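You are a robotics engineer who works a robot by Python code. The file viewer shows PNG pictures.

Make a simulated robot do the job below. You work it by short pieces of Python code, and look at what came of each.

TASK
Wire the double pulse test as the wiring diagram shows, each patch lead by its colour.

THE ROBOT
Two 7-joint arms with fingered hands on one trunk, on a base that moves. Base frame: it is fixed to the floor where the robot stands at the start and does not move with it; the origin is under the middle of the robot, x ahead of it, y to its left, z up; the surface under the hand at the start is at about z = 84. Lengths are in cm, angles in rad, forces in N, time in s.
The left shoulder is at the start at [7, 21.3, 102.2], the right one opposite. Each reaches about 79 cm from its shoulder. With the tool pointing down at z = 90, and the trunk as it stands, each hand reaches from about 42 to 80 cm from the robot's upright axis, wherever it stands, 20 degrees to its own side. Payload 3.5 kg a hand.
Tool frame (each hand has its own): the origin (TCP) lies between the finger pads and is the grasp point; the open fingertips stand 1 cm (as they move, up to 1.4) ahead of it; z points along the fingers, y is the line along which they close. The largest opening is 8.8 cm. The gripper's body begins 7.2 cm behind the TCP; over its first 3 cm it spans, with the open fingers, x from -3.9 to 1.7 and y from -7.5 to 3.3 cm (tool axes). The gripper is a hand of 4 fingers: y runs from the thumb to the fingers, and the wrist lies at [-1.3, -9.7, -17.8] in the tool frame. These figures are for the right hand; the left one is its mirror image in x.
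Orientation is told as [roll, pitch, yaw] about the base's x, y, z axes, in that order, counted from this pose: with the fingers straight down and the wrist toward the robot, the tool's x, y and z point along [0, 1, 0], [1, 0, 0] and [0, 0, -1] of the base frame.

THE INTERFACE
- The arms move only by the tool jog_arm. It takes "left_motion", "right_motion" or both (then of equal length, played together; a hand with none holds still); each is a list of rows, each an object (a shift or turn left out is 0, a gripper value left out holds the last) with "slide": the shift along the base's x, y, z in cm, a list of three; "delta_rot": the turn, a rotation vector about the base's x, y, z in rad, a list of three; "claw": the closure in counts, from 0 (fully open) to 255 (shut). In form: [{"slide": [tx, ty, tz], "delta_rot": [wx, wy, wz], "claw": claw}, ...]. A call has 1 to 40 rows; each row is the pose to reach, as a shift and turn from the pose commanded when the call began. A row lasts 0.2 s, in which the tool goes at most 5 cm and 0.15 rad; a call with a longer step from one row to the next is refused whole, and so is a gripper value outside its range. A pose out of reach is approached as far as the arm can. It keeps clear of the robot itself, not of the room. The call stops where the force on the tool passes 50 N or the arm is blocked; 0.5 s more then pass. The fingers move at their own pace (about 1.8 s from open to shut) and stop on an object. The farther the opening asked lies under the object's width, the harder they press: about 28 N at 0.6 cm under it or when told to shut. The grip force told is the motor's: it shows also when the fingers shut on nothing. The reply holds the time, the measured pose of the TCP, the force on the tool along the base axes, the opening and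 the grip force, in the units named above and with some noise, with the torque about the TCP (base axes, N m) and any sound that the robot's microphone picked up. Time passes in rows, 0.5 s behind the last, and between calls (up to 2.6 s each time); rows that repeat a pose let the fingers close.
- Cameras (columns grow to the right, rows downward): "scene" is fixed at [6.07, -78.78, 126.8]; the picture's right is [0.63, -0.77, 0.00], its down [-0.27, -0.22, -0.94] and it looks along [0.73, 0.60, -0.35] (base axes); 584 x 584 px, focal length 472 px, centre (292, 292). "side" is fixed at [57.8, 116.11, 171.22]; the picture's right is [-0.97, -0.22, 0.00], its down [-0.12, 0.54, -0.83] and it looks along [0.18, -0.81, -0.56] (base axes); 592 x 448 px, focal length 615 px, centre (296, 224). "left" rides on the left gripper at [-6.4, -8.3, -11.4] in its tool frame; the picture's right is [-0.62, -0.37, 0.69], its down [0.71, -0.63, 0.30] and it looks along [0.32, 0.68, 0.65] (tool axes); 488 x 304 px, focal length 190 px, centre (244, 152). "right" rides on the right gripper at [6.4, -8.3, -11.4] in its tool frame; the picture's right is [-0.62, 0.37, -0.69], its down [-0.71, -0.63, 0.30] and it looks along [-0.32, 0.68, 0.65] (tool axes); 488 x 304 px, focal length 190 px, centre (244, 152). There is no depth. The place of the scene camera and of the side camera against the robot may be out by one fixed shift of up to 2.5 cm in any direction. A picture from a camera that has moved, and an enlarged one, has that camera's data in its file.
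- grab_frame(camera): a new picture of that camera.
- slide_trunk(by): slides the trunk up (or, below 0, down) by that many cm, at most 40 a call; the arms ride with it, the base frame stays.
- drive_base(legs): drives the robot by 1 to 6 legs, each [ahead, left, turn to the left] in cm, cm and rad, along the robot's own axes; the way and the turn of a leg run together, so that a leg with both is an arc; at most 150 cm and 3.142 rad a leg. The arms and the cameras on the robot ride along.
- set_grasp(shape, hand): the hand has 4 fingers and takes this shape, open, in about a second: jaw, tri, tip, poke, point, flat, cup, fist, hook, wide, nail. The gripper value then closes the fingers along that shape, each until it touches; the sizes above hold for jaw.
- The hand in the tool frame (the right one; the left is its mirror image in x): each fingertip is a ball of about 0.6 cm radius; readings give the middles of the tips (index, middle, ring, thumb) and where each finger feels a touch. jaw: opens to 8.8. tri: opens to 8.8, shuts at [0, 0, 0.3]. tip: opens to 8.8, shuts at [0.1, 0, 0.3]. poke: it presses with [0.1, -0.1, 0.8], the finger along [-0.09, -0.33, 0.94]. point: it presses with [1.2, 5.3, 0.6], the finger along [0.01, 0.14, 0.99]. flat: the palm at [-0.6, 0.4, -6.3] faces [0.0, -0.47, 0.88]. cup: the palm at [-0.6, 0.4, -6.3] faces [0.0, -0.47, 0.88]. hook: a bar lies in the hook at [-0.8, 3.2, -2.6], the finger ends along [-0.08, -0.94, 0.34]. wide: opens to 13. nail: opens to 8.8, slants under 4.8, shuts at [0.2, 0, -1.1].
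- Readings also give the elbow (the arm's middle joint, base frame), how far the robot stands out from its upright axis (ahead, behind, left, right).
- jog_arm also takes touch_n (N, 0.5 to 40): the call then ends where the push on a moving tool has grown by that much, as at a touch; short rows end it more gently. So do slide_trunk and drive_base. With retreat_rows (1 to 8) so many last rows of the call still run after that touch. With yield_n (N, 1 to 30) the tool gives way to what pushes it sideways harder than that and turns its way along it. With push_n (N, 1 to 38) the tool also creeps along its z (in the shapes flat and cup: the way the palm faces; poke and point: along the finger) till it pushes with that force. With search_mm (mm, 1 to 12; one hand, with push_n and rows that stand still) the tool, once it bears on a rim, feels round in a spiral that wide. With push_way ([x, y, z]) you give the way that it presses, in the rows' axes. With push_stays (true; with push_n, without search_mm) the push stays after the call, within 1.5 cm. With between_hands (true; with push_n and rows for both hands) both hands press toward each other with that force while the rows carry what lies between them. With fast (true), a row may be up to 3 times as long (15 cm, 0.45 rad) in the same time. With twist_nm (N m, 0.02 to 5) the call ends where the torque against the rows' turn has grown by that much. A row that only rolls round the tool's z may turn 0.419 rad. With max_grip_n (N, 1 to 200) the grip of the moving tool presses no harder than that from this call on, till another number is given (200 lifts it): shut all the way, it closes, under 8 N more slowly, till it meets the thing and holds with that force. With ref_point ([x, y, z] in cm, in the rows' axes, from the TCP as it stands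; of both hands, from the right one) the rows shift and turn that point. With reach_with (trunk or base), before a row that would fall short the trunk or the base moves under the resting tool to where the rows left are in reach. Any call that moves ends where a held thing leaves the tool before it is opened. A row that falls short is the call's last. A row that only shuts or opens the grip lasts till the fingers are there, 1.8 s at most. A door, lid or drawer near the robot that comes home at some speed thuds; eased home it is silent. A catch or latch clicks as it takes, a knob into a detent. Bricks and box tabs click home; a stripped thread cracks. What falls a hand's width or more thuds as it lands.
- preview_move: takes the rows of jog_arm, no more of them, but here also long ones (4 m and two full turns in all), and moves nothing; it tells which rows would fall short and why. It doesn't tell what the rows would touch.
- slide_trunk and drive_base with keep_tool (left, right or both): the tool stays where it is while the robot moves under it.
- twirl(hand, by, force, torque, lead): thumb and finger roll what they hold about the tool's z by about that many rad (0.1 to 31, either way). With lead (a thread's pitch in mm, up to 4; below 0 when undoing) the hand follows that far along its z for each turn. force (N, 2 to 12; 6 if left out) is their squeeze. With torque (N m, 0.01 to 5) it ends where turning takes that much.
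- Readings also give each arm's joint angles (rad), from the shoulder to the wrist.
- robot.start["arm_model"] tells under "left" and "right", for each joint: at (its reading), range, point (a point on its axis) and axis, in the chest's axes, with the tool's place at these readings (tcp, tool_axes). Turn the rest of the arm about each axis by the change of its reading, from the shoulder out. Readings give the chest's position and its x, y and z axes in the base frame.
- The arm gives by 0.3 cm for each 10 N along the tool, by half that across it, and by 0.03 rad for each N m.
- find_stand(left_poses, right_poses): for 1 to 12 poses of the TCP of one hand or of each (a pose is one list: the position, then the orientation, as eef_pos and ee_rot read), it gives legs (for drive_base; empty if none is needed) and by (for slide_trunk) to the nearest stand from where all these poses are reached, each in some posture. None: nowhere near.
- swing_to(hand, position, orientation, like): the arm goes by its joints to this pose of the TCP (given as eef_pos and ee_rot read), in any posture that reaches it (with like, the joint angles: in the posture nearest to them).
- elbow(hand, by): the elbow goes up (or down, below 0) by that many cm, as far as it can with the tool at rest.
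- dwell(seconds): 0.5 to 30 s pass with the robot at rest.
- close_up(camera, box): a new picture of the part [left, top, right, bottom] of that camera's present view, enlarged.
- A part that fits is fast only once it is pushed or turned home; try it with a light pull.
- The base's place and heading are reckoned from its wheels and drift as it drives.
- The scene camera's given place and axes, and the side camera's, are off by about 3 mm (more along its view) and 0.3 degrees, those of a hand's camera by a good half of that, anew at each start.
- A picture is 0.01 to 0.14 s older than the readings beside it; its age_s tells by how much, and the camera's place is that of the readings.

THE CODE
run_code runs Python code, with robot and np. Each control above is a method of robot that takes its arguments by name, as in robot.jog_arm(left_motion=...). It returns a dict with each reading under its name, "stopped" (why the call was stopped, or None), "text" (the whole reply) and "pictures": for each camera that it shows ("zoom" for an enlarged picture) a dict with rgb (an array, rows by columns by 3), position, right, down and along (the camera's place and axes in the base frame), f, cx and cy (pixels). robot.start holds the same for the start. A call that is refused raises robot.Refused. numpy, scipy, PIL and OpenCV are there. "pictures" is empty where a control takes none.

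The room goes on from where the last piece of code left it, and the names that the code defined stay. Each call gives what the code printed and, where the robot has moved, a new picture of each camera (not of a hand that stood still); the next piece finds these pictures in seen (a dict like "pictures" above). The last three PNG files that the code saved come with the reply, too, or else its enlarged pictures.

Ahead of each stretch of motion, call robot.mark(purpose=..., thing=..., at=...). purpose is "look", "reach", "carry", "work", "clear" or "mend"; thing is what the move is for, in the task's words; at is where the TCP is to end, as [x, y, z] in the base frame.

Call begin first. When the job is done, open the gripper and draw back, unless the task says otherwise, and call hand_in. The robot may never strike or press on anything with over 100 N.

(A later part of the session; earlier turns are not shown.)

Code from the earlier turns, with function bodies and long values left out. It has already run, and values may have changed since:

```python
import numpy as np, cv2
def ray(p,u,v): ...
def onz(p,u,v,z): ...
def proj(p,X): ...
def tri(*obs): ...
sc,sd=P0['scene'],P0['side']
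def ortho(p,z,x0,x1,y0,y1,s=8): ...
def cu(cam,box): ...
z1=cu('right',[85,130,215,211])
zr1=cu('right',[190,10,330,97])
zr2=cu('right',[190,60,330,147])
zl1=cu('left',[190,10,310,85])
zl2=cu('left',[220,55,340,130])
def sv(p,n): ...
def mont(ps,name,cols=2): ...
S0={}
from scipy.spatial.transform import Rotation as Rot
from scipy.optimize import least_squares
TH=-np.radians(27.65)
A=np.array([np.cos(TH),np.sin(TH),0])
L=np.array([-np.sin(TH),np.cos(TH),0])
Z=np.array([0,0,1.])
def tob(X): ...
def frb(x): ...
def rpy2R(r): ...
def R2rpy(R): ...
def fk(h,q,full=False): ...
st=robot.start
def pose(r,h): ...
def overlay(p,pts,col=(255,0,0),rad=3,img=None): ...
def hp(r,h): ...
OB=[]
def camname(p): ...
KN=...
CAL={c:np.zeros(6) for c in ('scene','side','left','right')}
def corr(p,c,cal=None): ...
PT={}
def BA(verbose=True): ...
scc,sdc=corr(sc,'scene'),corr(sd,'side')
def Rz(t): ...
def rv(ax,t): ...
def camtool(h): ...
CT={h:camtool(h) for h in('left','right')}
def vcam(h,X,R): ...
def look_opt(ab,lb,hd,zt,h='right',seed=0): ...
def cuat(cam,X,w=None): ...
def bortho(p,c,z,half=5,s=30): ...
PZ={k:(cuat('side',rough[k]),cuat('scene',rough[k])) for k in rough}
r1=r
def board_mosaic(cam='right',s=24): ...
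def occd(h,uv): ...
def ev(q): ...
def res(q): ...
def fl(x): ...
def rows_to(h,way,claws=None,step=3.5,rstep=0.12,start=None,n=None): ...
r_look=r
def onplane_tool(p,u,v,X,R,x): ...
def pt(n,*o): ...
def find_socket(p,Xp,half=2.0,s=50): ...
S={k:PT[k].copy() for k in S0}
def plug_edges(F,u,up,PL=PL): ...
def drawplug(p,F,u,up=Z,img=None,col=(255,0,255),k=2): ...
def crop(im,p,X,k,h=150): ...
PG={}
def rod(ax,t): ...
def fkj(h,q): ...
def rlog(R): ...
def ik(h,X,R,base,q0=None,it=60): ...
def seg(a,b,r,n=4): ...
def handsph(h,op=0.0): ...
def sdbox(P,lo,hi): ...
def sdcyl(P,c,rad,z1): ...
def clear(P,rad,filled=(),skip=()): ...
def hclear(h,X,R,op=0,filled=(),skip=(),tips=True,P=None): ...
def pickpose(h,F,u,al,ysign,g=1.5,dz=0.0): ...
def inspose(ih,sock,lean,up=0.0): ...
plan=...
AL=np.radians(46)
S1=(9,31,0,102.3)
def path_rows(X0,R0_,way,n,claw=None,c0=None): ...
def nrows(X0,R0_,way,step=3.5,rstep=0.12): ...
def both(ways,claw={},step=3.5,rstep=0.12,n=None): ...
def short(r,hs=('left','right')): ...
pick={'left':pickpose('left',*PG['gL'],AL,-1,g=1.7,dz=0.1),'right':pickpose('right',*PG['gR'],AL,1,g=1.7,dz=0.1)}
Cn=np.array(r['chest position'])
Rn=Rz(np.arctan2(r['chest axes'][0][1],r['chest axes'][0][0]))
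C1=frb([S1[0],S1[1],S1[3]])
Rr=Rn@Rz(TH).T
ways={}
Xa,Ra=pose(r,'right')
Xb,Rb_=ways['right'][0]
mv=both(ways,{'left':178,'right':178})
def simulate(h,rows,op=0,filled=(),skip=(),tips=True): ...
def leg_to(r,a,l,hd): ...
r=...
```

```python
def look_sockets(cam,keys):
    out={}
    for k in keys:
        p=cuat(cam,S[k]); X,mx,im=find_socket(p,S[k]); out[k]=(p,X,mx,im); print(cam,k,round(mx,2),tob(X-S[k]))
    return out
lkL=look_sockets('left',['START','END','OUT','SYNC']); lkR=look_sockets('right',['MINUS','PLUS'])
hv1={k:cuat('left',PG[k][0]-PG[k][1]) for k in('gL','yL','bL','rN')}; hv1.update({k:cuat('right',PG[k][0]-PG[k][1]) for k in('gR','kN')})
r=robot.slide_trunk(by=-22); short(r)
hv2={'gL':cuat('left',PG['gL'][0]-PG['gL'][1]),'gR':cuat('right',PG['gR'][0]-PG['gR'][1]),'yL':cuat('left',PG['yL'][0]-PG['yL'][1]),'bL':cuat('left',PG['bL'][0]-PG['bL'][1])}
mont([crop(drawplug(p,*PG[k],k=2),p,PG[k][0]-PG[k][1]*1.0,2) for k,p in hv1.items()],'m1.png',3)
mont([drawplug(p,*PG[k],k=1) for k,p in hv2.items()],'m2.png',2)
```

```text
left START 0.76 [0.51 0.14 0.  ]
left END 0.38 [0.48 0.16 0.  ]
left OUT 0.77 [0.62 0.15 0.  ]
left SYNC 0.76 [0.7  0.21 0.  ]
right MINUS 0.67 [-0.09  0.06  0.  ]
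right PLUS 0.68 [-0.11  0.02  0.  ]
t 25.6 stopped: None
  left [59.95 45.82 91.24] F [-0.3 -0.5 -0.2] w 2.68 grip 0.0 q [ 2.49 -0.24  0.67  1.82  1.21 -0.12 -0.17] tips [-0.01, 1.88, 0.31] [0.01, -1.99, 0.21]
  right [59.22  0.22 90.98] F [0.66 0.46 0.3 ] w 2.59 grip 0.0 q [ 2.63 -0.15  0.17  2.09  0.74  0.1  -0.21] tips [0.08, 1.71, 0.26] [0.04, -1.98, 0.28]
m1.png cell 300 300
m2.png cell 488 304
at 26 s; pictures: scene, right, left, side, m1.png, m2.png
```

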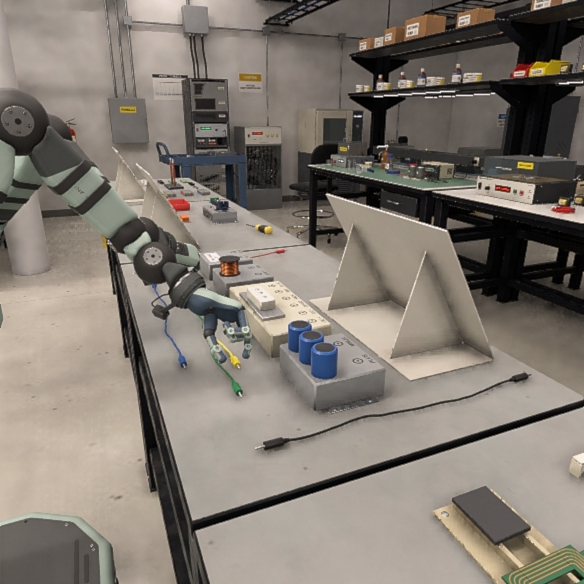

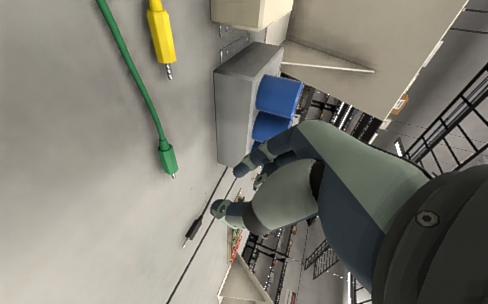

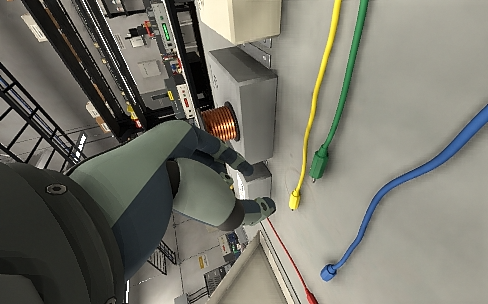

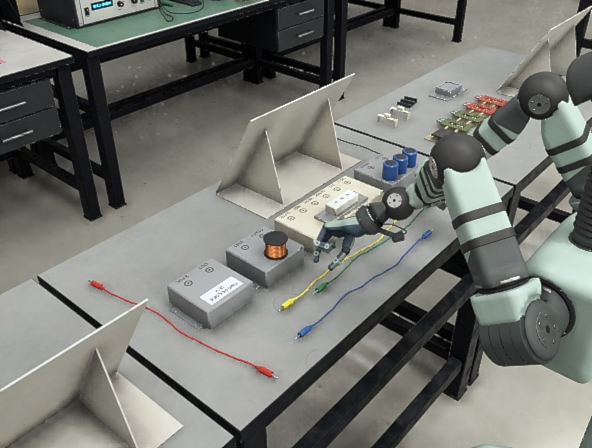

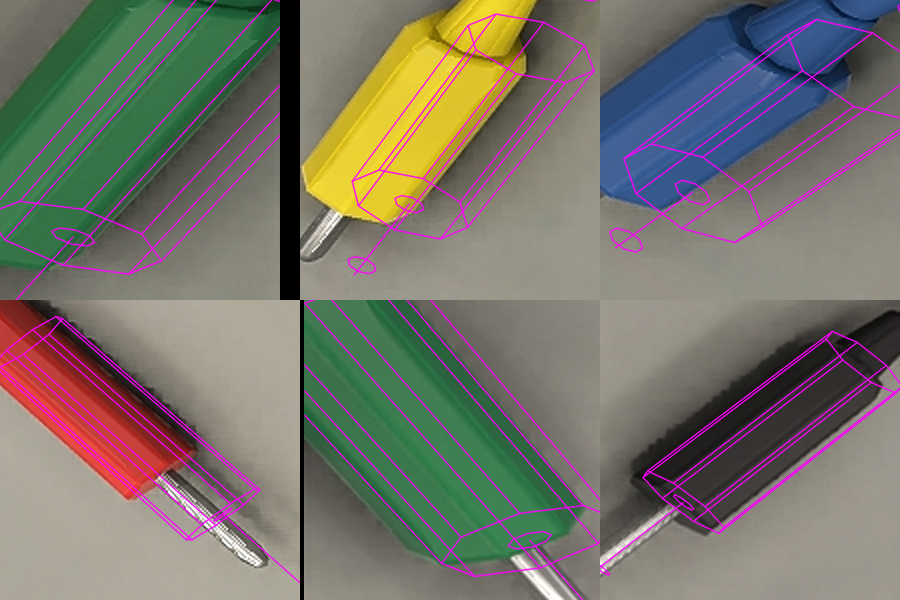

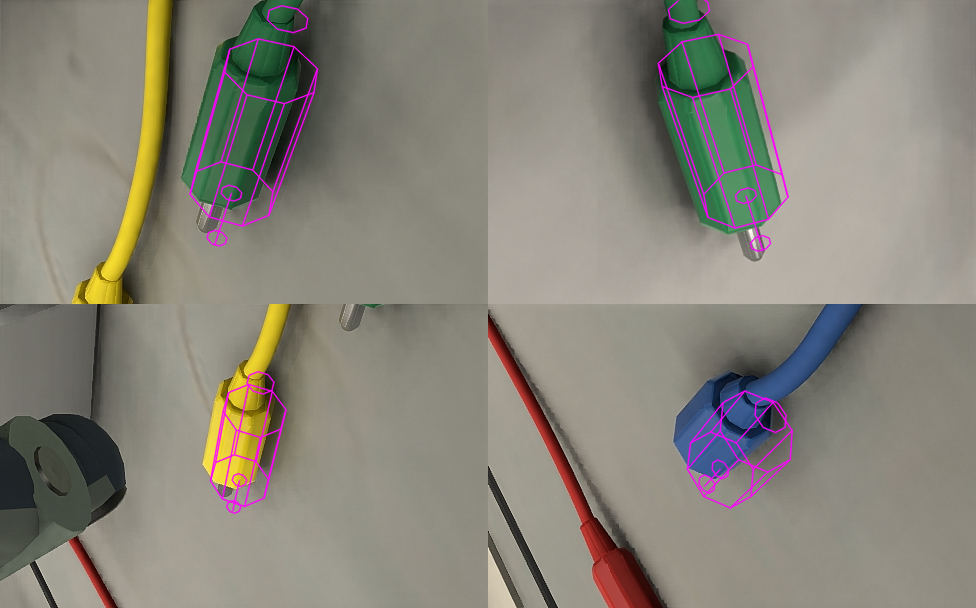

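```python
EPS={0:np.zeros(3),1:np.zeros(3),2:np.zeros(3)}; EPI=2; PIV=frb([79,30,0])
def epT(e):
    R=Rz(e[2]); return R,PIV-R@PIV+np.array([e[0],e[1],0])
corr0=corr
def corrE(p,c,cal,e):
    q=corr0(p,c,cal)
    if c in('left','right'):
        R,t=epT(e); q.update(position=R@q['position']+t,right=R@q['right'],down=R@q['down'],along=R@q['along'])
    return q
def corr(p,c,cal=None):
    raw=p.get('raw',p); ep=p.get('ep',EPI); q=corrE(raw,c,cal or CAL,EPS[ep]); q.update(raw=raw,ep=ep,cam=c); return q
def re(p): return corr(p,p['cam'])
def adopt(p,c,ep):
    raw=corr0(p,c,{c:-CAL[c]}); q=dict(p); q.update(raw=raw,ep=ep,cam=c); return q
def pose(r,h):
    R,t=epT(EPS[EPI]); return R@np.array(r[h+'_eef_pos'],float)+t, R@rpy2R(r[h+'_ee_rot'])
OB2=[]
for c,p,n,u,v,s in OB:
    ep=0 if c in('scene','side') or any(p is q for q in(zr1,zr2,zl1,zl2,z1)) else 1
    OB2.append((c,p,ep,n,u,v,s))
KN2=[(c,p,0,X,u,v,s) for c,p,X,u,v,s in KN]
for c,lk in(('left',lkL),('right',lkR)):
    for k,(p,X,mx,im) in lk.items():
        if mx>0.6: u,v=proj(p,X); OB2.append((c,adopt(p,c,2)['raw'],2,k,u,v,2.0))
hv1={k:adopt(p,'left' if k in('gL','yL','bL','rN') else 'right',2) for k,p in hv1.items()}
hv2={k:adopt(p,'left' if k!='gR' else 'right',2) for k,p in hv2.items()}
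for k in PZ: PZ[k]=tuple(dict(p,raw=corr0(p,c,{c:-np.array(x)}),ep=0,cam=c) for p,c,x in zip(PZ[k],('side','scene'),([-0.73,0.91,0.62,*np.radians([0.03,0.04,-0.01])],[-0.56,0.93,0.53,*np.radians([-0.05,0.13,-0.03])])))
def BA(verbose=True):
    global scc,sdc
    names=sorted({o[3] for o in OB2}); cams=list(CAL); eps=[e for e in EPS if e>0]; n0=27+3*len(eps)
    X0=[PT[n] if n in PT else tri(*[(corrE(o[1],o[0],CAL,EPS[o[2]]),o[4],o[5]) for o in OB2 if o[3]==n])[0] for n in names]
    x0=np.concatenate([CAL['scene'][:3]]+[CAL[c] for c in cams]+[EPS[e] for e in eps]+X0)
    def res(x):
        sh=x[:3]; cal={c:x[3+6*i:9+6*i] for i,c in enumerate(cams)}; E={0:np.zeros(3)}; E.update({e:x[27+3*i:30+3*i] for i,e in enumerate(eps)})
        P={n:x[n0+3*i:n0+3+3*i] for i,n in enumerate(names)}; r_=[sh/1.5]; cache={}
        def cc(p,c,e):
            if id(p) not in cache: cache[id(p)]=corrE(p,c,cal,E[e])
            return cache[id(p)]
        for c in cams:
            if c in('scene','side'): r_+=[(cal[c][:3]-sh)/0.25,cal[c][3:]/0.004]
            else: r_+=[cal[c][:3]/0.13,cal[c][3:]/0.0025]
        for e in eps: r_.append((E[e]-E[e-1])/[0.7,0.7,0.012])
        for c,p,e,n,u,v,s in OB2: r_.append((proj(cc(p,c,e),P[n])-[u,v])/s)
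        for c,p,e,X,u,v,s in KN2:
            R,t=epT(E[e]); r_.append((proj(cc(p,c,e),R@X+t)-[u,v])/s)
        zs=np.array([P[n][2] for n in names if n in S0]); r_.append((zs-zs.mean())/0.02)
        zt=np.array([P[n][2] for n in names if n[0]=='t']); r_.append((zt-zs.mean()+4.4)/0.06)
        return np.concatenate(r_)
    s=least_squares(res,x0); x=s.x
    for i,c in enumerate(cams): CAL[c]=x[3+6*i:9+6*i]
    for i,e in enumerate(eps): EPS[e]=x[27+3*i:30+3*i]
    for i,n in enumerate(names): PT[n]=x[n0+3*i:n0+3+3*i]
    for k in S0: S[k]=PT[k].copy()
    scc,sdc=corr(sc,'scene'),corr(sd,'side')
    if verbose:
        print('cost',round(s.cost,1),len(s.fun),'z',S['GATE'][2].round(2),{e:(tob([*EPS[e][:2],0])[:2],np.degrees(EPS[e][2]).round(2)) for e in eps})
        for c in cams: print(' ',c,CAL[c][:3],np.degrees(CAL[c][3:]))
BA()
def cmask(img,col):
    hsv=cv2.cvtColor(cv2.GaussianBlur(img,(0,0),0.8),cv2.COLOR_RGB2HSV).astype(int); H,Sa,V=hsv[...,0],hsv[...,1],hsv[...,2]
    if col=='g': m=(H>50)&(H<88)&(Sa>85)
    if col=='y': m=(H>20)&(H<36)&(Sa>120)
    if col=='b': m=(H>100)&(H<120)&(Sa>118)
    if col=='r': m=((H<9)|(H>170))&(Sa>115)
    if col=='k': m=(V<72)&(Sa<75)
    return cv2.morphologyEx(m.astype(np.uint8),cv2.MORPH_CLOSE,np.ones((3,3),np.uint8))
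from scipy.ndimage import map_coordinates
def sdf(m): return cv2.distanceTransform(1-m,cv2.DIST_L2,5)-cv2.distanceTransform(m,cv2.DIST_L2,5)+np.where(m>0,0.5,-0.5)
def plug_hulls(p,F,u,up):
    u=u/np.linalg.norm(u); up=up-u*(up@u); up=up/np.linalg.norm(up); s=np.cross(u,up); ang=np.pi/8+np.arange(8)*np.pi/4
    cs=np.cos(ang)[:,None]*up+np.sin(ang)[:,None]*s; rc=0.6/np.cos(np.pi/8)
    body=np.vstack([F+cs*rc,F-u*2.8+cs*rc]); boot=np.vstack([F-u*2.8+cs*0.42,F-u*3.8+cs*0.3])
    return body,boot
def sil_samples(p,F,u,up):
    body,boot=plug_hulls(p,F,u,up); uv=proj(p,body).astype(np.float32); idx=cv2.convexHull(uv,returnPoints=False)[:,0]
    hb=cv2.convexHull(proj(p,np.vstack([boot,boot[8:]-u*1.0])).astype(np.float32)); out=[]
    for i,j in zip(idx,np.roll(idx,-1)):
        n=max(2,int(np.linalg.norm(uv[i]-uv[j])/5))
        for t in (np.arange(n)+.5)/n:
            q=uv[i]*(1-t)+uv[j]*t
            if cv2.pointPolygonTest(hb,(float(q[0]),float(q[1])),True)<-4 and 3<q[0]<p['rgb'].shape[1]-4 and 3<q[1]<p['rgb'].shape[0]-4: out.append((i,j,t))
    return np.array(out)
def fit_flat(ps,col,F,u,z=None):
    z=z or S['GATE'][2]-4.4; x=np.array([F[0],F[1],np.arctan2(u[1],u[0])]); D=[sdf(cmask(p['rgb'],col)) for p in ps]
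    mk=lambda x:(np.array([x[0],x[1],z]),np.array([np.cos(x[2]),np.sin(x[2]),0]))
    for fs in(15,6,2,1.5):
        sm=[sil_samples(p,*mk(x),Z) for p in ps]
        def res(x):
            o=[]
            for p,d,s in zip(ps,D,sm):
                uv=proj(p,plug_hulls(p,*mk(x),Z)[0]); q=uv[s[:,0].astype(int)]*(1-s[:,2:])+uv[s[:,1].astype(int)]*s[:,2:]
                o.append(map_coordinates(d,[q[:,1]-.5,q[:,0]-.5],order=1,mode='nearest'))
            return np.concatenate(o)
        s_=least_squares(res,x,loss='cauchy',f_scale=fs,x_scale=[1,1,0.3],diff_step=None); x=s_.x
    return mk(x)+(float(np.median(np.abs(s_.fun))),)
ims=[]
for k,ps in(('gL',[hv2['gL']]),('gL',[hv1['gL']]),('gL',[PZ['gL'][0]]),('gR',[hv2['gR']]),('gR',[hv1['gR']]),('gR',[PZ['gR'][1]]),('yL',[hv2['yL']]),('yL',[hv1['yL']])):
    ps=[re(p) for p in ps]; F,u,e=fit_flat(ps,k[0],*PG[k]); print(k,tob(F),tob(u),round(e,2)); ims.append(crop(drawplug(ps[0],F,u,k=1),ps[0],F-u*1.3,1))
mont(ims,'m1.png',4)
```

```text
cost 7.4 170 z 89.1 {1: (array([-0.09, -0.1 ]), np.float64(-0.07)), 2: (array([-0.26, -0.12]), np.float64(0.51))}
  scene [-0.58  1.01  0.44] [-0.    0.15 -0.04]
  side [-0.71  0.95  0.52] [0.09 0.08 0.06]
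  left [ 0.07  0.06 -0.03] [-0.07  0.06 -0.01]
  right [ 0.05  0.02 -0.07] [-0.04  0.08  0.11]
gL [59.79 47.51 84.7 ] [0.02 1.   0.  ] 1.5
gL [60.1  47.99 84.7 ] [0.02 1.   0.  ] 1.07
gL [60.01 48.06 84.7 ] [0.02 1.   0.  ] 0.66
gR [59.4  -1.27 84.7 ] [-0. -1.  0.] 0.76
gR [59.44 -1.12 84.7 ] [ 0.01 -1.    0.  ] 0.93
gR [59.46 -0.95 84.7 ] [-0.08 -1.    0.  ] 1.03
yL [61.87 56.45 84.7 ] [0.04 1.   0.  ] 0.61
yL [62.13 57.   84.7 ] [0.01 1.   0.  ] 0.3
m1.png cell 300 300
at 26 s; pictures: m1.png
```

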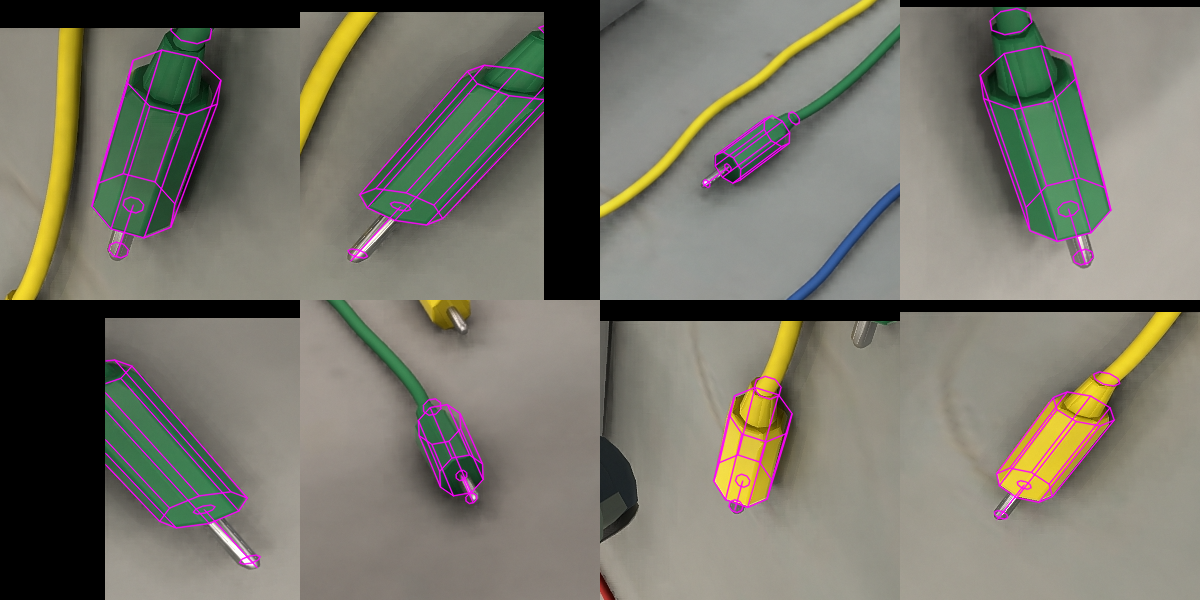

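```python
for i in range(4):
    g=robot.grab_frame(camera='left'); p=g['pictures']['left']; print(p['position'],p['along']*100,p['right']*100,[k for k in g if 'eef' in k])
print(hv2['gL']['raw']['position'],hv2['gL']['raw']['along']*100,hv2['gL']['raw']['right']*100,hv2['gL']['f'],hv2['gL']['cx'],hv2['gL']['cy'])
for h in('left','right'):
    v=vcam(h,np.array(r[h+'_eef_pos']),rpy2R(r[h+'_ee_rot'])); print(h,v['position'],v['along']*100,v['right']*100, seen[h]['position'])
def tipsW(r,h):
    X,R=pose(r,h); return [X+R@np.array(t) for t in r[h+'_fingertips']]
def drawtips(p,r,h,img=None):
    im=(p['rgb'] if img is None else img).copy()
    for X in tipsW(r,h):
        u,v=proj(p,X); rad=0.6*p['f']/((X-p['position'])@p['along']); cv2.circle(im,(int(u*16),int(v*16)),int(rad*16),(255,0,0),1,cv2.LINE_AA,4)
    return im
a_=cuat('side',pose(r,'left')[0]-Z*3); b_=cuat('scene',pose(r,'right')[0]-Z*3)
c_=cuat('left',pose(r,'left')[0],120); d_=cuat('right',pose(r,'right')[0],120)
mont([drawtips(a_,r,'left'),drawtips(b_,r,'right')],'m1.png'); mont([drawtips(c_,r,'left'),drawtips(d_,r,'right')],'m2.png')
```

```text
[61.12  5.61 94.53] [ 93.26  28.4  -22.29] [-29.29  23.41 -92.7 ] []
[61.12  5.61 94.53] [ 93.26  28.4  -22.29] [-29.29  23.41 -92.7 ] []
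[61.12  5.61 94.53] [ 93.26  28.4  -22.29] [-29.29  23.41 -92.7 ] []
[61.12  5.61 94.53] [ 93.26  28.4  -22.29] [-29.29  23.41 -92.7 ] []
[61.12  5.61 94.53] [ 93.26  28.4  -22.29] [-29.29  23.41 -92.7 ] 1138.3 -208.6 45.9
left [60.9   5.45 94.49] [ 93.23  28.54 -22.19] [-29.12  22.96 -92.87] [61.12  5.61 94.53]
right [ 51.3  -12.23  94.31] [ 27.11 -93.57 -22.56] [ 35.66 -12.01  92.66] [ 51.21 -12.16  94.4 ]
m1.png cell 592 584
m2.png cell 488 304
at 26 s; pictures: m1.png, m2.png
```

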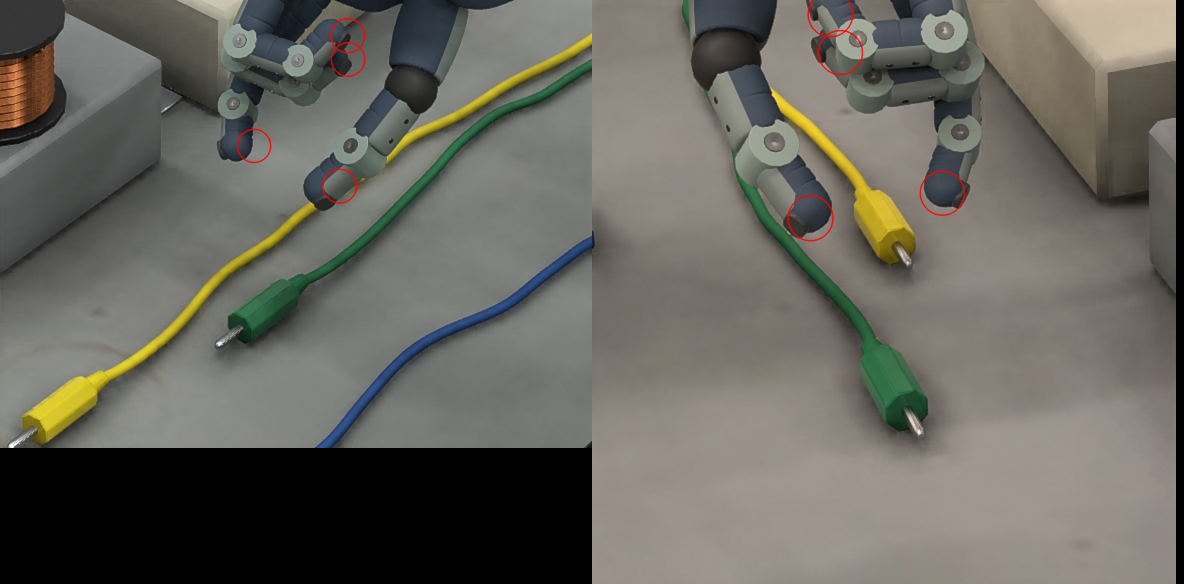

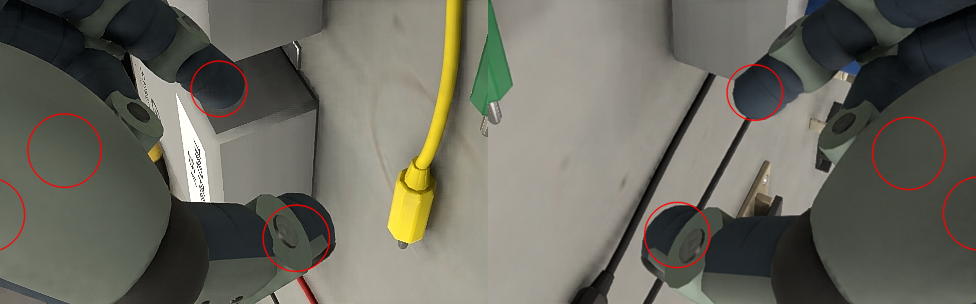

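```python
def mount(r_,h,p):
    X,R=np.array(r_[h+'_eef_pos']),rpy2R(r_[h+'_ee_rot']); M=np.stack([p['right'],p['down'],p['along']],1)
    return R.T@(p['position']-X), R.T@M
for n,r_ in(('start',st),('drive',r1),('look',r_look)):
    for h in('left','right'):
        if h in r_['pictures']:
            c,M=mount(r_,h,r_['pictures'][h]); print(n,h,c,np.degrees(rlog(M@CT[h][1].T)))
for h in('left','right'):
    c,M=mount(r,h,seen[h]); print('now',h,c,np.degrees(rlog(M@CT[h][1].T)))
print(r['text'])
print(robot.grab_frame(camera='left')['text'])
print('hv1 cam',tob(hv1['gL']['raw']['position']),tob(hv1['gL']['raw']['along'])*100,'hv2',tob(hv2['gL']['raw']['position']),tob(hv2['gL']['raw']['along'])*100)
print('hv1 cam',tob(hv1['gR']['raw']['position']),tob(hv1['gR']['raw']['along'])*100,'hv2',tob(hv2['gR']['raw']['position']),tob(hv2['gR']['raw']['along'])*100)
for h in('left','right'):
    X,R=fk(h,r[h+'_joint angles']); Rc=np.array(r['chest axes']).T; print(h,np.array(r['chest position'])+Rc@X,r[h+'_eef_pos'])
```

```text
start left [ -6.65  -8.35 -11.47] [0. 0. 0.]
start right [  6.45  -8.27 -11.37] [0. 0. 0.]
now left [ -6.45  -8.23 -11.33] [0.06 0.14 0.26]
now right [  6.41  -8.39 -11.45] [ 0.08 -0.06 -0.05]
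time_s: 25.6
left_eef_pos: [74.37, 12.77, 91.24]
left_ee_rot: [0.798, 0.0, -0.497]
left_wrist_force: [-0.5, -0.3, -0.2]
left_wrist_torque: [-0.01, 0.01, 0.04]
left_gripper_width: 2.68
left_grip_force: 0.0
left_shape: tip
left_fingertips: [[-0.01, 1.88, 0.31], [0.71, -0.29, -3.94], [2.11, -0.6, -4.6], [0.01, -1.99, 0.21]]
left_joint angles: [2.487, -0.243, 0.668, 1.824, 1.206, -0.117, -0.166]
left_elbow: [50.84, 22.1, 123.4]
right_eef_pos: [52.56, -27.29, 90.98]
right_ee_rot: [-0.799, 0.003, -0.495]
right_wrist_force: [0.8, 0.1, 0.3]
right_wrist_torque: [0.01, 0.01, 0.0]
right_gripper_width: 2.59
right_grip_force: 0.0
right_shape: tip
right_fingertips: [[0.08, 1.71, 0.26], [-0.78, -0.32, -3.92], [-2.07, -0.66, -4.57], [0.04, -1.98, 0.28]]
right_joint angles: [2.634, -0.154, 0.173, 2.091, 0.737, 0.098, -0.206]
right_elbow: [35.12, -2.03, 126.63]
trunk travel left (down, up): [-58.6, 25.4]
robot x, y, heading: [22.07, 23.21, -0.481]
stands out: [55.4, 26.5, 27.7, 31.8]
chest position: [22.23, 23.15, 102.52]
chest axes: [[0.8841, -0.4673, -0.0031], [0.4673, 0.8841, 0.0005], [0.0025, -0.0019, 1.0]]
taken
hv1 cam [ 51.69  33.45 116.51] [ 69.38  68.44 -22.42] hv2 [51.54 33.33 94.53] [ 69.43  68.43 -22.29]
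hv1 cam [ 51.13  13.15 116.3 ] [ 67.53 -70.19 -22.65] hv2 [51.   12.99 94.4 ] [ 67.38 -70.35 -22.59]
left [74.32 12.99 91.41] [74.37, 12.77, 91.24]
right [ 52.39 -27.13  91.11] [52.56, -27.29, 90.98]
at 26 s; pictures: none, as the robot has not moved
```

```python
MS=[]
def addmount(r_,pics):
    for h in('left','right'):
        if h in pics:
            c,M=mount(r_,h,pics[h])
            if h=='left': c=c*[-1,1,1]; M=np.diag([-1,1,1])@M@np.diag([-1,1,1])
            MS.append((c,M))
    c=np.mean([m[0] for m in MS]+[[6.4,-8.3,-11.4]]*8,0); U,_,Vt=np.linalg.svd(np.mean([m[1] for m in MS],0)); M=U@Vt
    CT['right']=(c,M); CT['left']=(c*[-1,1,1],np.diag([-1,1,1])@M@np.diag([-1,1,1]))
addmount(st,st['pictures']); addmount(r,seen)
def campose(h,p=None):
    p=(p or {}).get('raw') or robot.grab_frame(camera=h)['pictures'][h]
    M=np.stack([p['right'],p['down'],p['along']],1); U,_,Vt=np.linalg.svd(M); c,Mt=CT[h]; R=U@Vt@Mt.T; X=p['position']-R@c
    Re,t=epT(EPS[EPI]); return Re@X+t,Re@R
EPS[3]=np.zeros(3); EPI=3
for k in hv2: hv2[k]['ep']=3
for k in('gL','yL','bL','gR'):
    p=re(hv2[k]); F,u,e=fit_flat([p],k[0],*PG[k]); uu,vv=proj(p,F+u*1.4); print(k,tob(F),e); OB2.append((p['cam'],p['raw'],3,'t'+k,uu,vv,5.0))
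for i in(0,1):
    p=re(PZ['gR'][i]); F,u,e=fit_flat([p],'g',*PG['gR']); OB2.append((p['cam'],p['raw'],0,'tgR',*proj(p,F+u*1.4),3.0))
OB2=[o[:6]+(6.0,) if o[2]==2 else o for o in OB2]
BA()
def rows_for(X0,R0_,way,n,claw=None,ease=False):
    P=[np.array(X0)]+[np.array(w[0],float) for w in way]; Rs=[R0_]+[w[1] for w in way]
    d=[max(np.linalg.norm(P[i+1]-P[i])/3.5,np.linalg.norm(rlog(Rs[i+1]@Rs[i].T))/0.12,1e-3) for i in range(len(way))]
    s=np.concatenate([[0],np.cumsum(d)]); out=[]; Re=Rz(EPS[EPI][2])
    for k in range(1,n+1):
        f=k/n
        if ease: f=f+0.6*f*f*(1-f)*1.0 if ease==1 else f
        t=s[-1]*min(f,1); i=int(np.clip(np.searchsorted(s,t-1e-9)-1,0,len(way)-1)); g=(t-s[i])/d[i]
        X=P[i]+(P[i+1]-P[i])*g; R=Rot.from_rotvec(rlog(Rs[i+1]@Rs[i].T)*g).as_matrix()@Rs[i]
        row={'slide':fl(Re.T@(X-X0)),'delta_rot':fl(Re.T@rlog(R@R0_.T))}
        if claw is not None: row['claw']=claw
        out.append(row)
    return out
def plan_move(ways,claw={},step=3.5,rstep=0.12,n=None,ease=False,starts=None):
    starts=starts or {h:campose(h) for h in ways}
    n=n or max(nrows(*starts[h],ways[h],step,rstep) for h in ways)
    return {h+'_motion':rows_for(*starts[h],ways[h],n,claw.get(h),ease) for h in ways}
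def see_flat(h,k):
    p=cuat(h,PG[k][0]-PG[k][1]*1.0); F,u,e=fit_flat([p],k[0],*PG[k]); print(k,'seen',tob(F),tob(u),'fit',round(e,2),'was',tob(PG[k][0])); return F,u,drawplug(p,F,u,k=1)
ways={}; IH={}
for h,k,ys in(('left','gL',-1),('right','gR',1)):
    F,u,im=see_flat(h,k); X,R,IH[h]=pickpose(h,F,u,AL,ys,g=1.7,dz=0.0)
    X=X-R[:,1]*(0.10 if h=='left' else -0.1)
    X0,R0_=campose(h); print(h,tob(X0),'->',tob(X),np.degrees(rlog(R@R0_.T)))
    ways[h]=[(X+Z*2.5,R),(X,R)]
mv=plan_move(ways,{'left':196,'right':186},step=0.6)
robot.mark(purpose='reach',thing='green patch lead',at=fl(ways['right'][-1][0]))
r=robot.jog_arm(touch_n=3,**mv); short(r)
```

```text
gL [60.21 47.79 84.7 ] 1.497265009063204
yL [62.36 56.71 84.7 ] 0.605742322921401
bL [54.49 60.59 84.7 ] 2.238761635511702
gR [59.38 -0.99 84.7 ] 0.7631479561122538
cost 8.3 186 z 89.06 {1: (array([-0.09, -0.08]), np.float64(-0.08)), 2: (array([-0.27, -0.11]), np.float64(0.48)), 3: (array([-0.21,  0.23]), np.float64(0.39))}
  scene [-0.56  0.99  0.42] [-0.01  0.14 -0.03]
  side [-0.67  1.01  0.55] [0.08 0.09 0.04]
  left [ 0.02  0.08 -0.02] [-0.1   0.09  0.02]
  right [ 0.03  0.02 -0.06] [-0.03  0.07  0.1 ]
gL seen [59.95 48.03 84.66] [0.02 1.   0.  ] fit 0.93 was [60.08 48.11 84.65]
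left [59.72 45.96 91.19] -> [59.82 46.15 84.91] [ 0.11 -0.14 -0.55]
gR seen [59.4  -0.92 84.66] [-0. -1.  0.] fit 0.75 was [59.53 -1.04 84.65]
right [59.13  0.33 91.02] -> [59.5   0.96 84.91] [-0.32 -0.13  0.1 ]
t 29.0 stopped: stopped in row 11 (right hand): the force on the tool changed by as much as was asked; the commanded pose now lies on the row's line, as far along as the tool got
  left [60.06 46.06 84.92] F [-0.17 -0.32  0.1 ] w 2.08 grip 0.0 q [ 2.34 -0.29  0.61  1.83  1.18 -0.01 -0.05] tips [0.0, 1.52, 0.25] [-0.06, -1.77, 0.18]
  right [59.65  0.74 84.84] F [ 0.72 -0.3   0.7 ] w 2.41 grip 0.0 q [ 2.44 -0.16  0.2   2.06  0.82  0.21 -0.09] tips [0.08, 1.71, 0.26] [0.01, -1.88, 0.21]
  > left_touch: [[-0.32, 1.75, 1.04], -, -, -]
  > left joints allow a turn about the tool's z of: [2.269, 0.0]
  > right joints allow a turn about the tool's z of: [0.349, -3.142]
  > stopped in row 11 (right hand): the force on the tool changed by as much as was asked; the commanded pose now lies on the row's line, as far along as the tool got
at 29 s; pictures: scene, right, left, side, 179_zoom.png, 182_zoom.png
```

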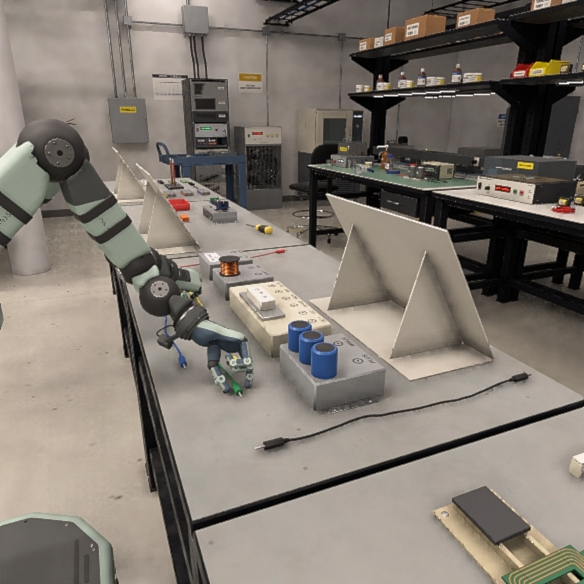

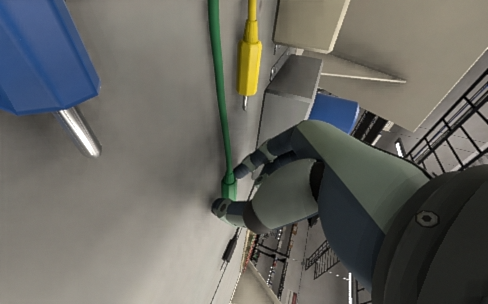

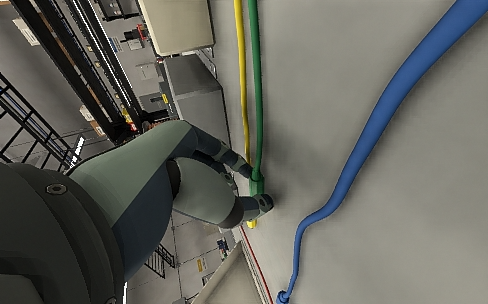

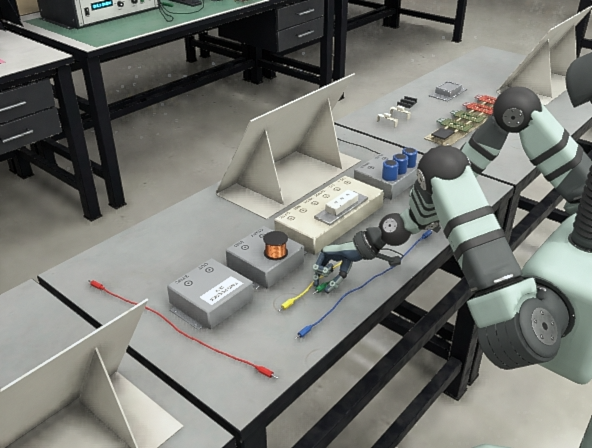

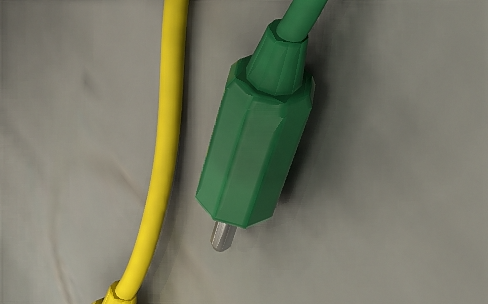

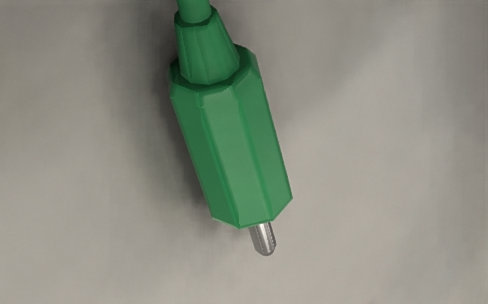

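```python
def views(h,X=None,w=100,cams=None):
    X=campose(h)[0] if X is None else X
    return [cuat(h,X,w)]+[cuat(c,X) for c in (cams or [])]
def cc(p,X,h=150,k=1): return crop(cv2.resize(p['rgb'],None,fx=k,fy=k,interpolation=cv2.INTER_CUBIC) if k!=1 else p['rgb'],p,X,k,h)
ims=[]
for h in('left','right'):
    X=campose(h)[0]; print(tob(X)); vs=views(h,X,100,['side','scene'])
    ims+=[cc(vs[0],X),cc(vs[1],X,k=2),cc(vs[2],X,k=2)]
mont(ims,'m1.png',3)
```

```text
[59.8  46.14 84.93]
[59.41  1.05 84.83]
m1.png cell 300 300
at 29 s; pictures: m1.png
```

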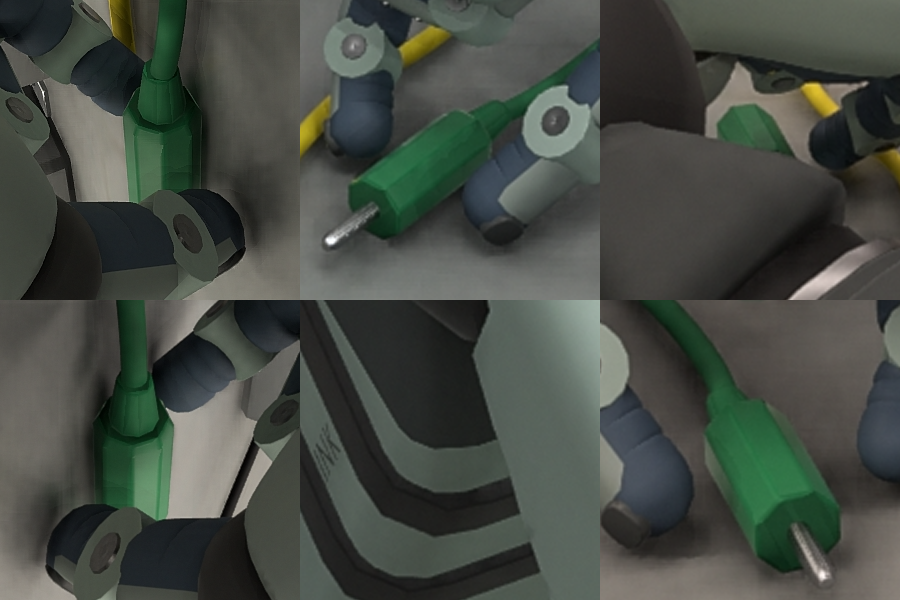

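```python
robot.mark(purpose='reach',thing='green patch lead',at=fl(r['right_eef_pos']))
r=robot.jog_arm(left_motion=[{'claw':255}]*2,right_motion=[{'claw':255}]*2); short(r)
ims=[]
for h in('left','right'):
    X=campose(h)[0]; print(tob(X)); vs=views(h,X,100,['side' if h=='left' else 'scene'])
    ims+=[cc(vs[0],X),cc(vs[1],X,k=2)]
mont(ims,'m1.png',4)
```

```text
t 30.7 stopped: None
  left [60.07 46.08 84.91] F [-1.13  0.87  2.9 ] w 0.86 grip 14.3 q [ 2.33 -0.29  0.61  1.82  1.19 -0.01 -0.05] tips [-0.13, 0.97, 0.28] [0.09, -0.9, 0.19]
  right [59.65  0.74 84.83] F [ 0.18 -0.13  1.9 ] w 0.83 grip 17.6 q [ 2.44 -0.16  0.2   2.06  0.82  0.21 -0.09] tips [0.14, 0.86, 0.34] [-0.14, -0.96, 0.16]
  > left_mean force: [0.4, 0.12, 1.44]
  > left_touch: [[-0.13, 0.7, 0.4], -, -, [-0.01, -0.54, 0.21]]
  > right_mean force: [-0.21, -0.14, 0.83]
  > right_touch: [[0.06, 0.66, 0.37], -, -, [-0.14, -0.59, 0.18]]
  > left joints allow a turn about the tool's z of: [2.269, 0.0]
  > right joints allow a turn about the tool's z of: [0.349, -3.142]
[59.8  46.15 84.92]
[59.41  1.05 84.82]
m1.png cell 300 300
at 31 s; pictures: scene, right, left, side, m1.png
```

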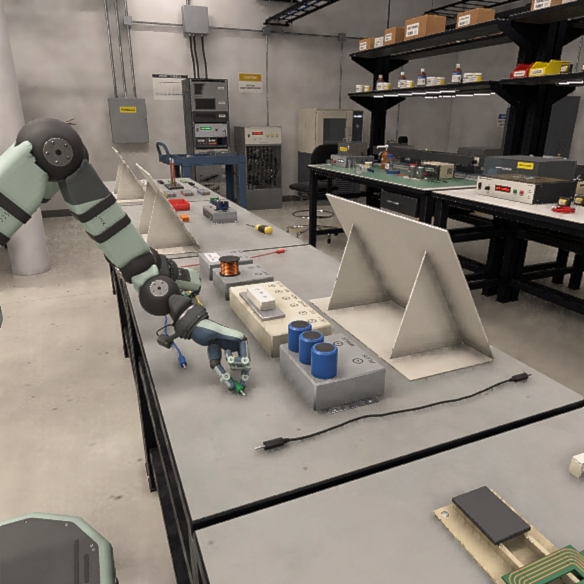

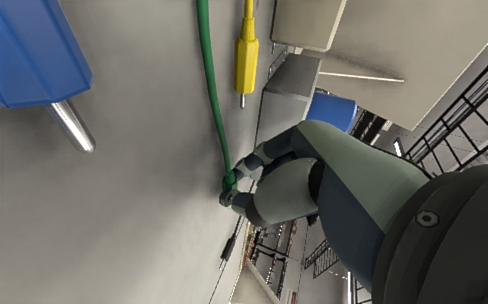

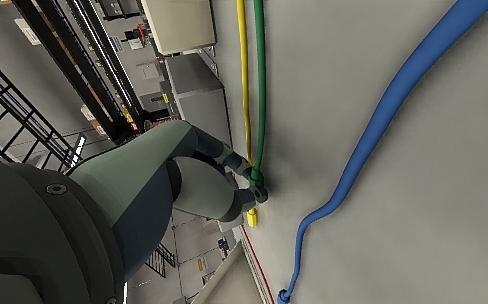

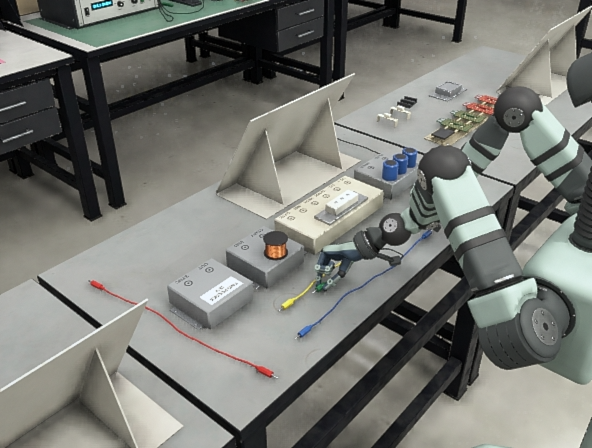

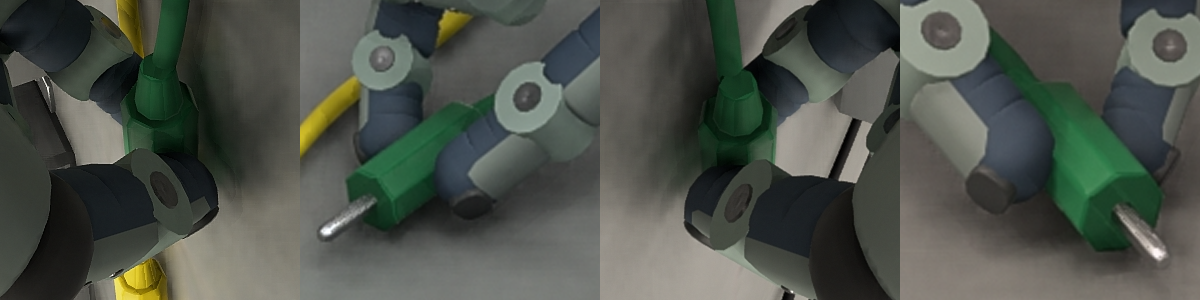

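```python
def slerp(Ra,Rb,f): return Rot.from_rotvec(rlog(Rb@Ra.T)*f).as_matrix()@Ra
def sim(h,rows,op=0,filled=(),skip=(),tips=True,start=None):
    X0,R0_=start or campose(h); Re=Rz(EPS[EPI][2])
    return [hclear(h,X0+Re@w['slide'],Rot.from_rotvec(Re@w['delta_rot']).as_matrix()@R0_,op,filled,skip,tips) for w in rows]
tgt={'left':('OUT',115),'right':('GATE',260)}; ways={}
for h,sg in(('left',-1),('right',1)):
    X0,R0_=campose(h); X1,R1=inspose(IH[h],S[tgt[h][0]],tgt[h][1],up=14); X1=X1-A*3
    ways[h]=[(X0+Z*3+L*sg*0.8,R0_),(X0*0.72+X1*0.28+Z*8-A*1.5,slerp(R0_,R1,0.35)),(X1,R1)]
mv=plan_move(ways,step=3.0,rstep=0.11)
print(len(mv['left_motion']),[min(sim(h,mv[h+'_motion'])) for h in ways]); print(robot.preview_move(**mv)['text'].split('\n')[0])
robot.mark(purpose='carry',thing='green patch lead',at=fl(ways['right'][-1][0]))
r=robot.jog_arm(**mv); short(r)
```

```text
16 [(2.9965150040332036, 'table'), (2.8365658527051822, 'table')]
every row is in reach
t 35.1 stopped: None
  left [ 76.47  62.1  104.98] F [ 0.19 -0.35 -0.7 ] w 0.92 grip 12.4 q [ 2.38  0.77  0.75  1.18  0.53 -0.43 -0.14] tips [-0.14, 1.04, 0.23] [-0.16, -0.9, 0.25]
  right [ 76.25  34.41 104.98] F [-0.37  0.49  0.  ] w 0.83 grip 12.5 q [ 2.31  0.1   0.79  1.15  0.34 -0.32  0.37] tips [0.48, 0.77, 0.35] [-0.14, -0.96, 0.16]
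  > left_touch: [[-0.2, 0.57, 0.3], -, -, [-0.08, -0.59, 0.15]]
  > right_touch: [[0.35, 0.69, 0.38], -, -, [0.11, -0.67, 0.18]]
  > left joints allow a turn about the tool's z of: [1.222, -0.873]
  > right joints allow a turn about the tool's z of: [0.698, -1.396]
at 35 s; pictures: scene, right, left, side
```

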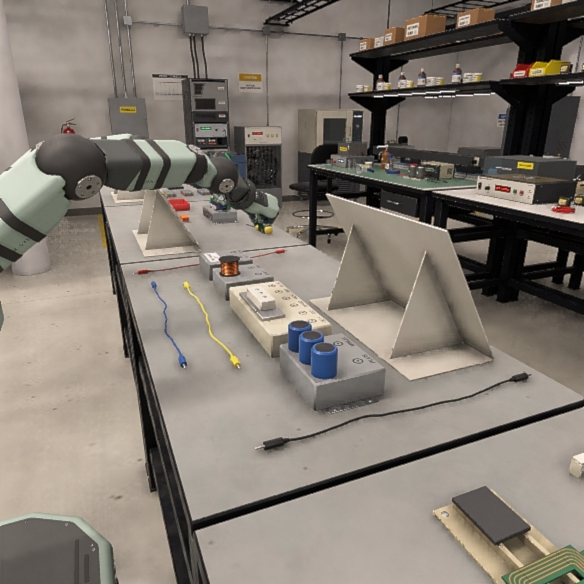

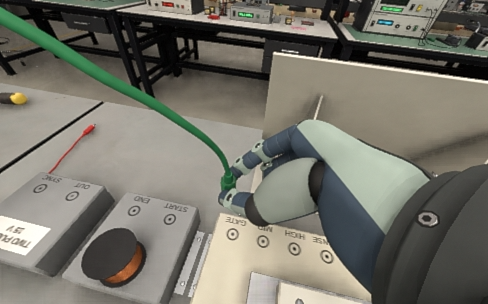

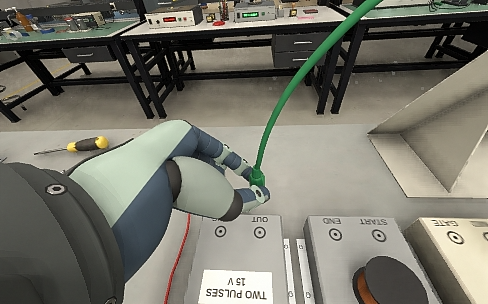

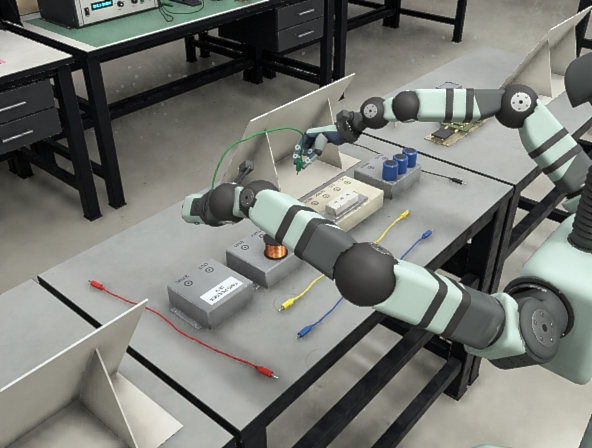

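```python
def inhand(h,st_=None):
    X,R=st_ or campose(h); return X+R@IH[h][0],R@IH[h][1],R[:,1]
def showhand(h,cams=('side','scene'),draw=True):
    F,u,up=inhand(h); vs=[cuat(h,F-u*1.5,100)]+[cuat(c,F) for c in cams]; ims=[]
    for i,p in enumerate(vs):
        k=1 if i==0 else 2; X=F-u*(1.5 if i==0 else 0.8)
        ims.append(cc(p,X,150,k))
        if draw: ims.append(crop(drawplug(p,F,u,up,k=k),p,X,k,150))
    return vs,ims
VV={}
for h in('left','right'):
    VV[h],ims=showhand(h); mont(ims[0::2]+ims[1::2],'m_'+h+'.png',3)
```

```text
m_left.png cell 300 300
m_right.png cell 300 300
at 35 s; pictures: m_left.png, m_right.png
```

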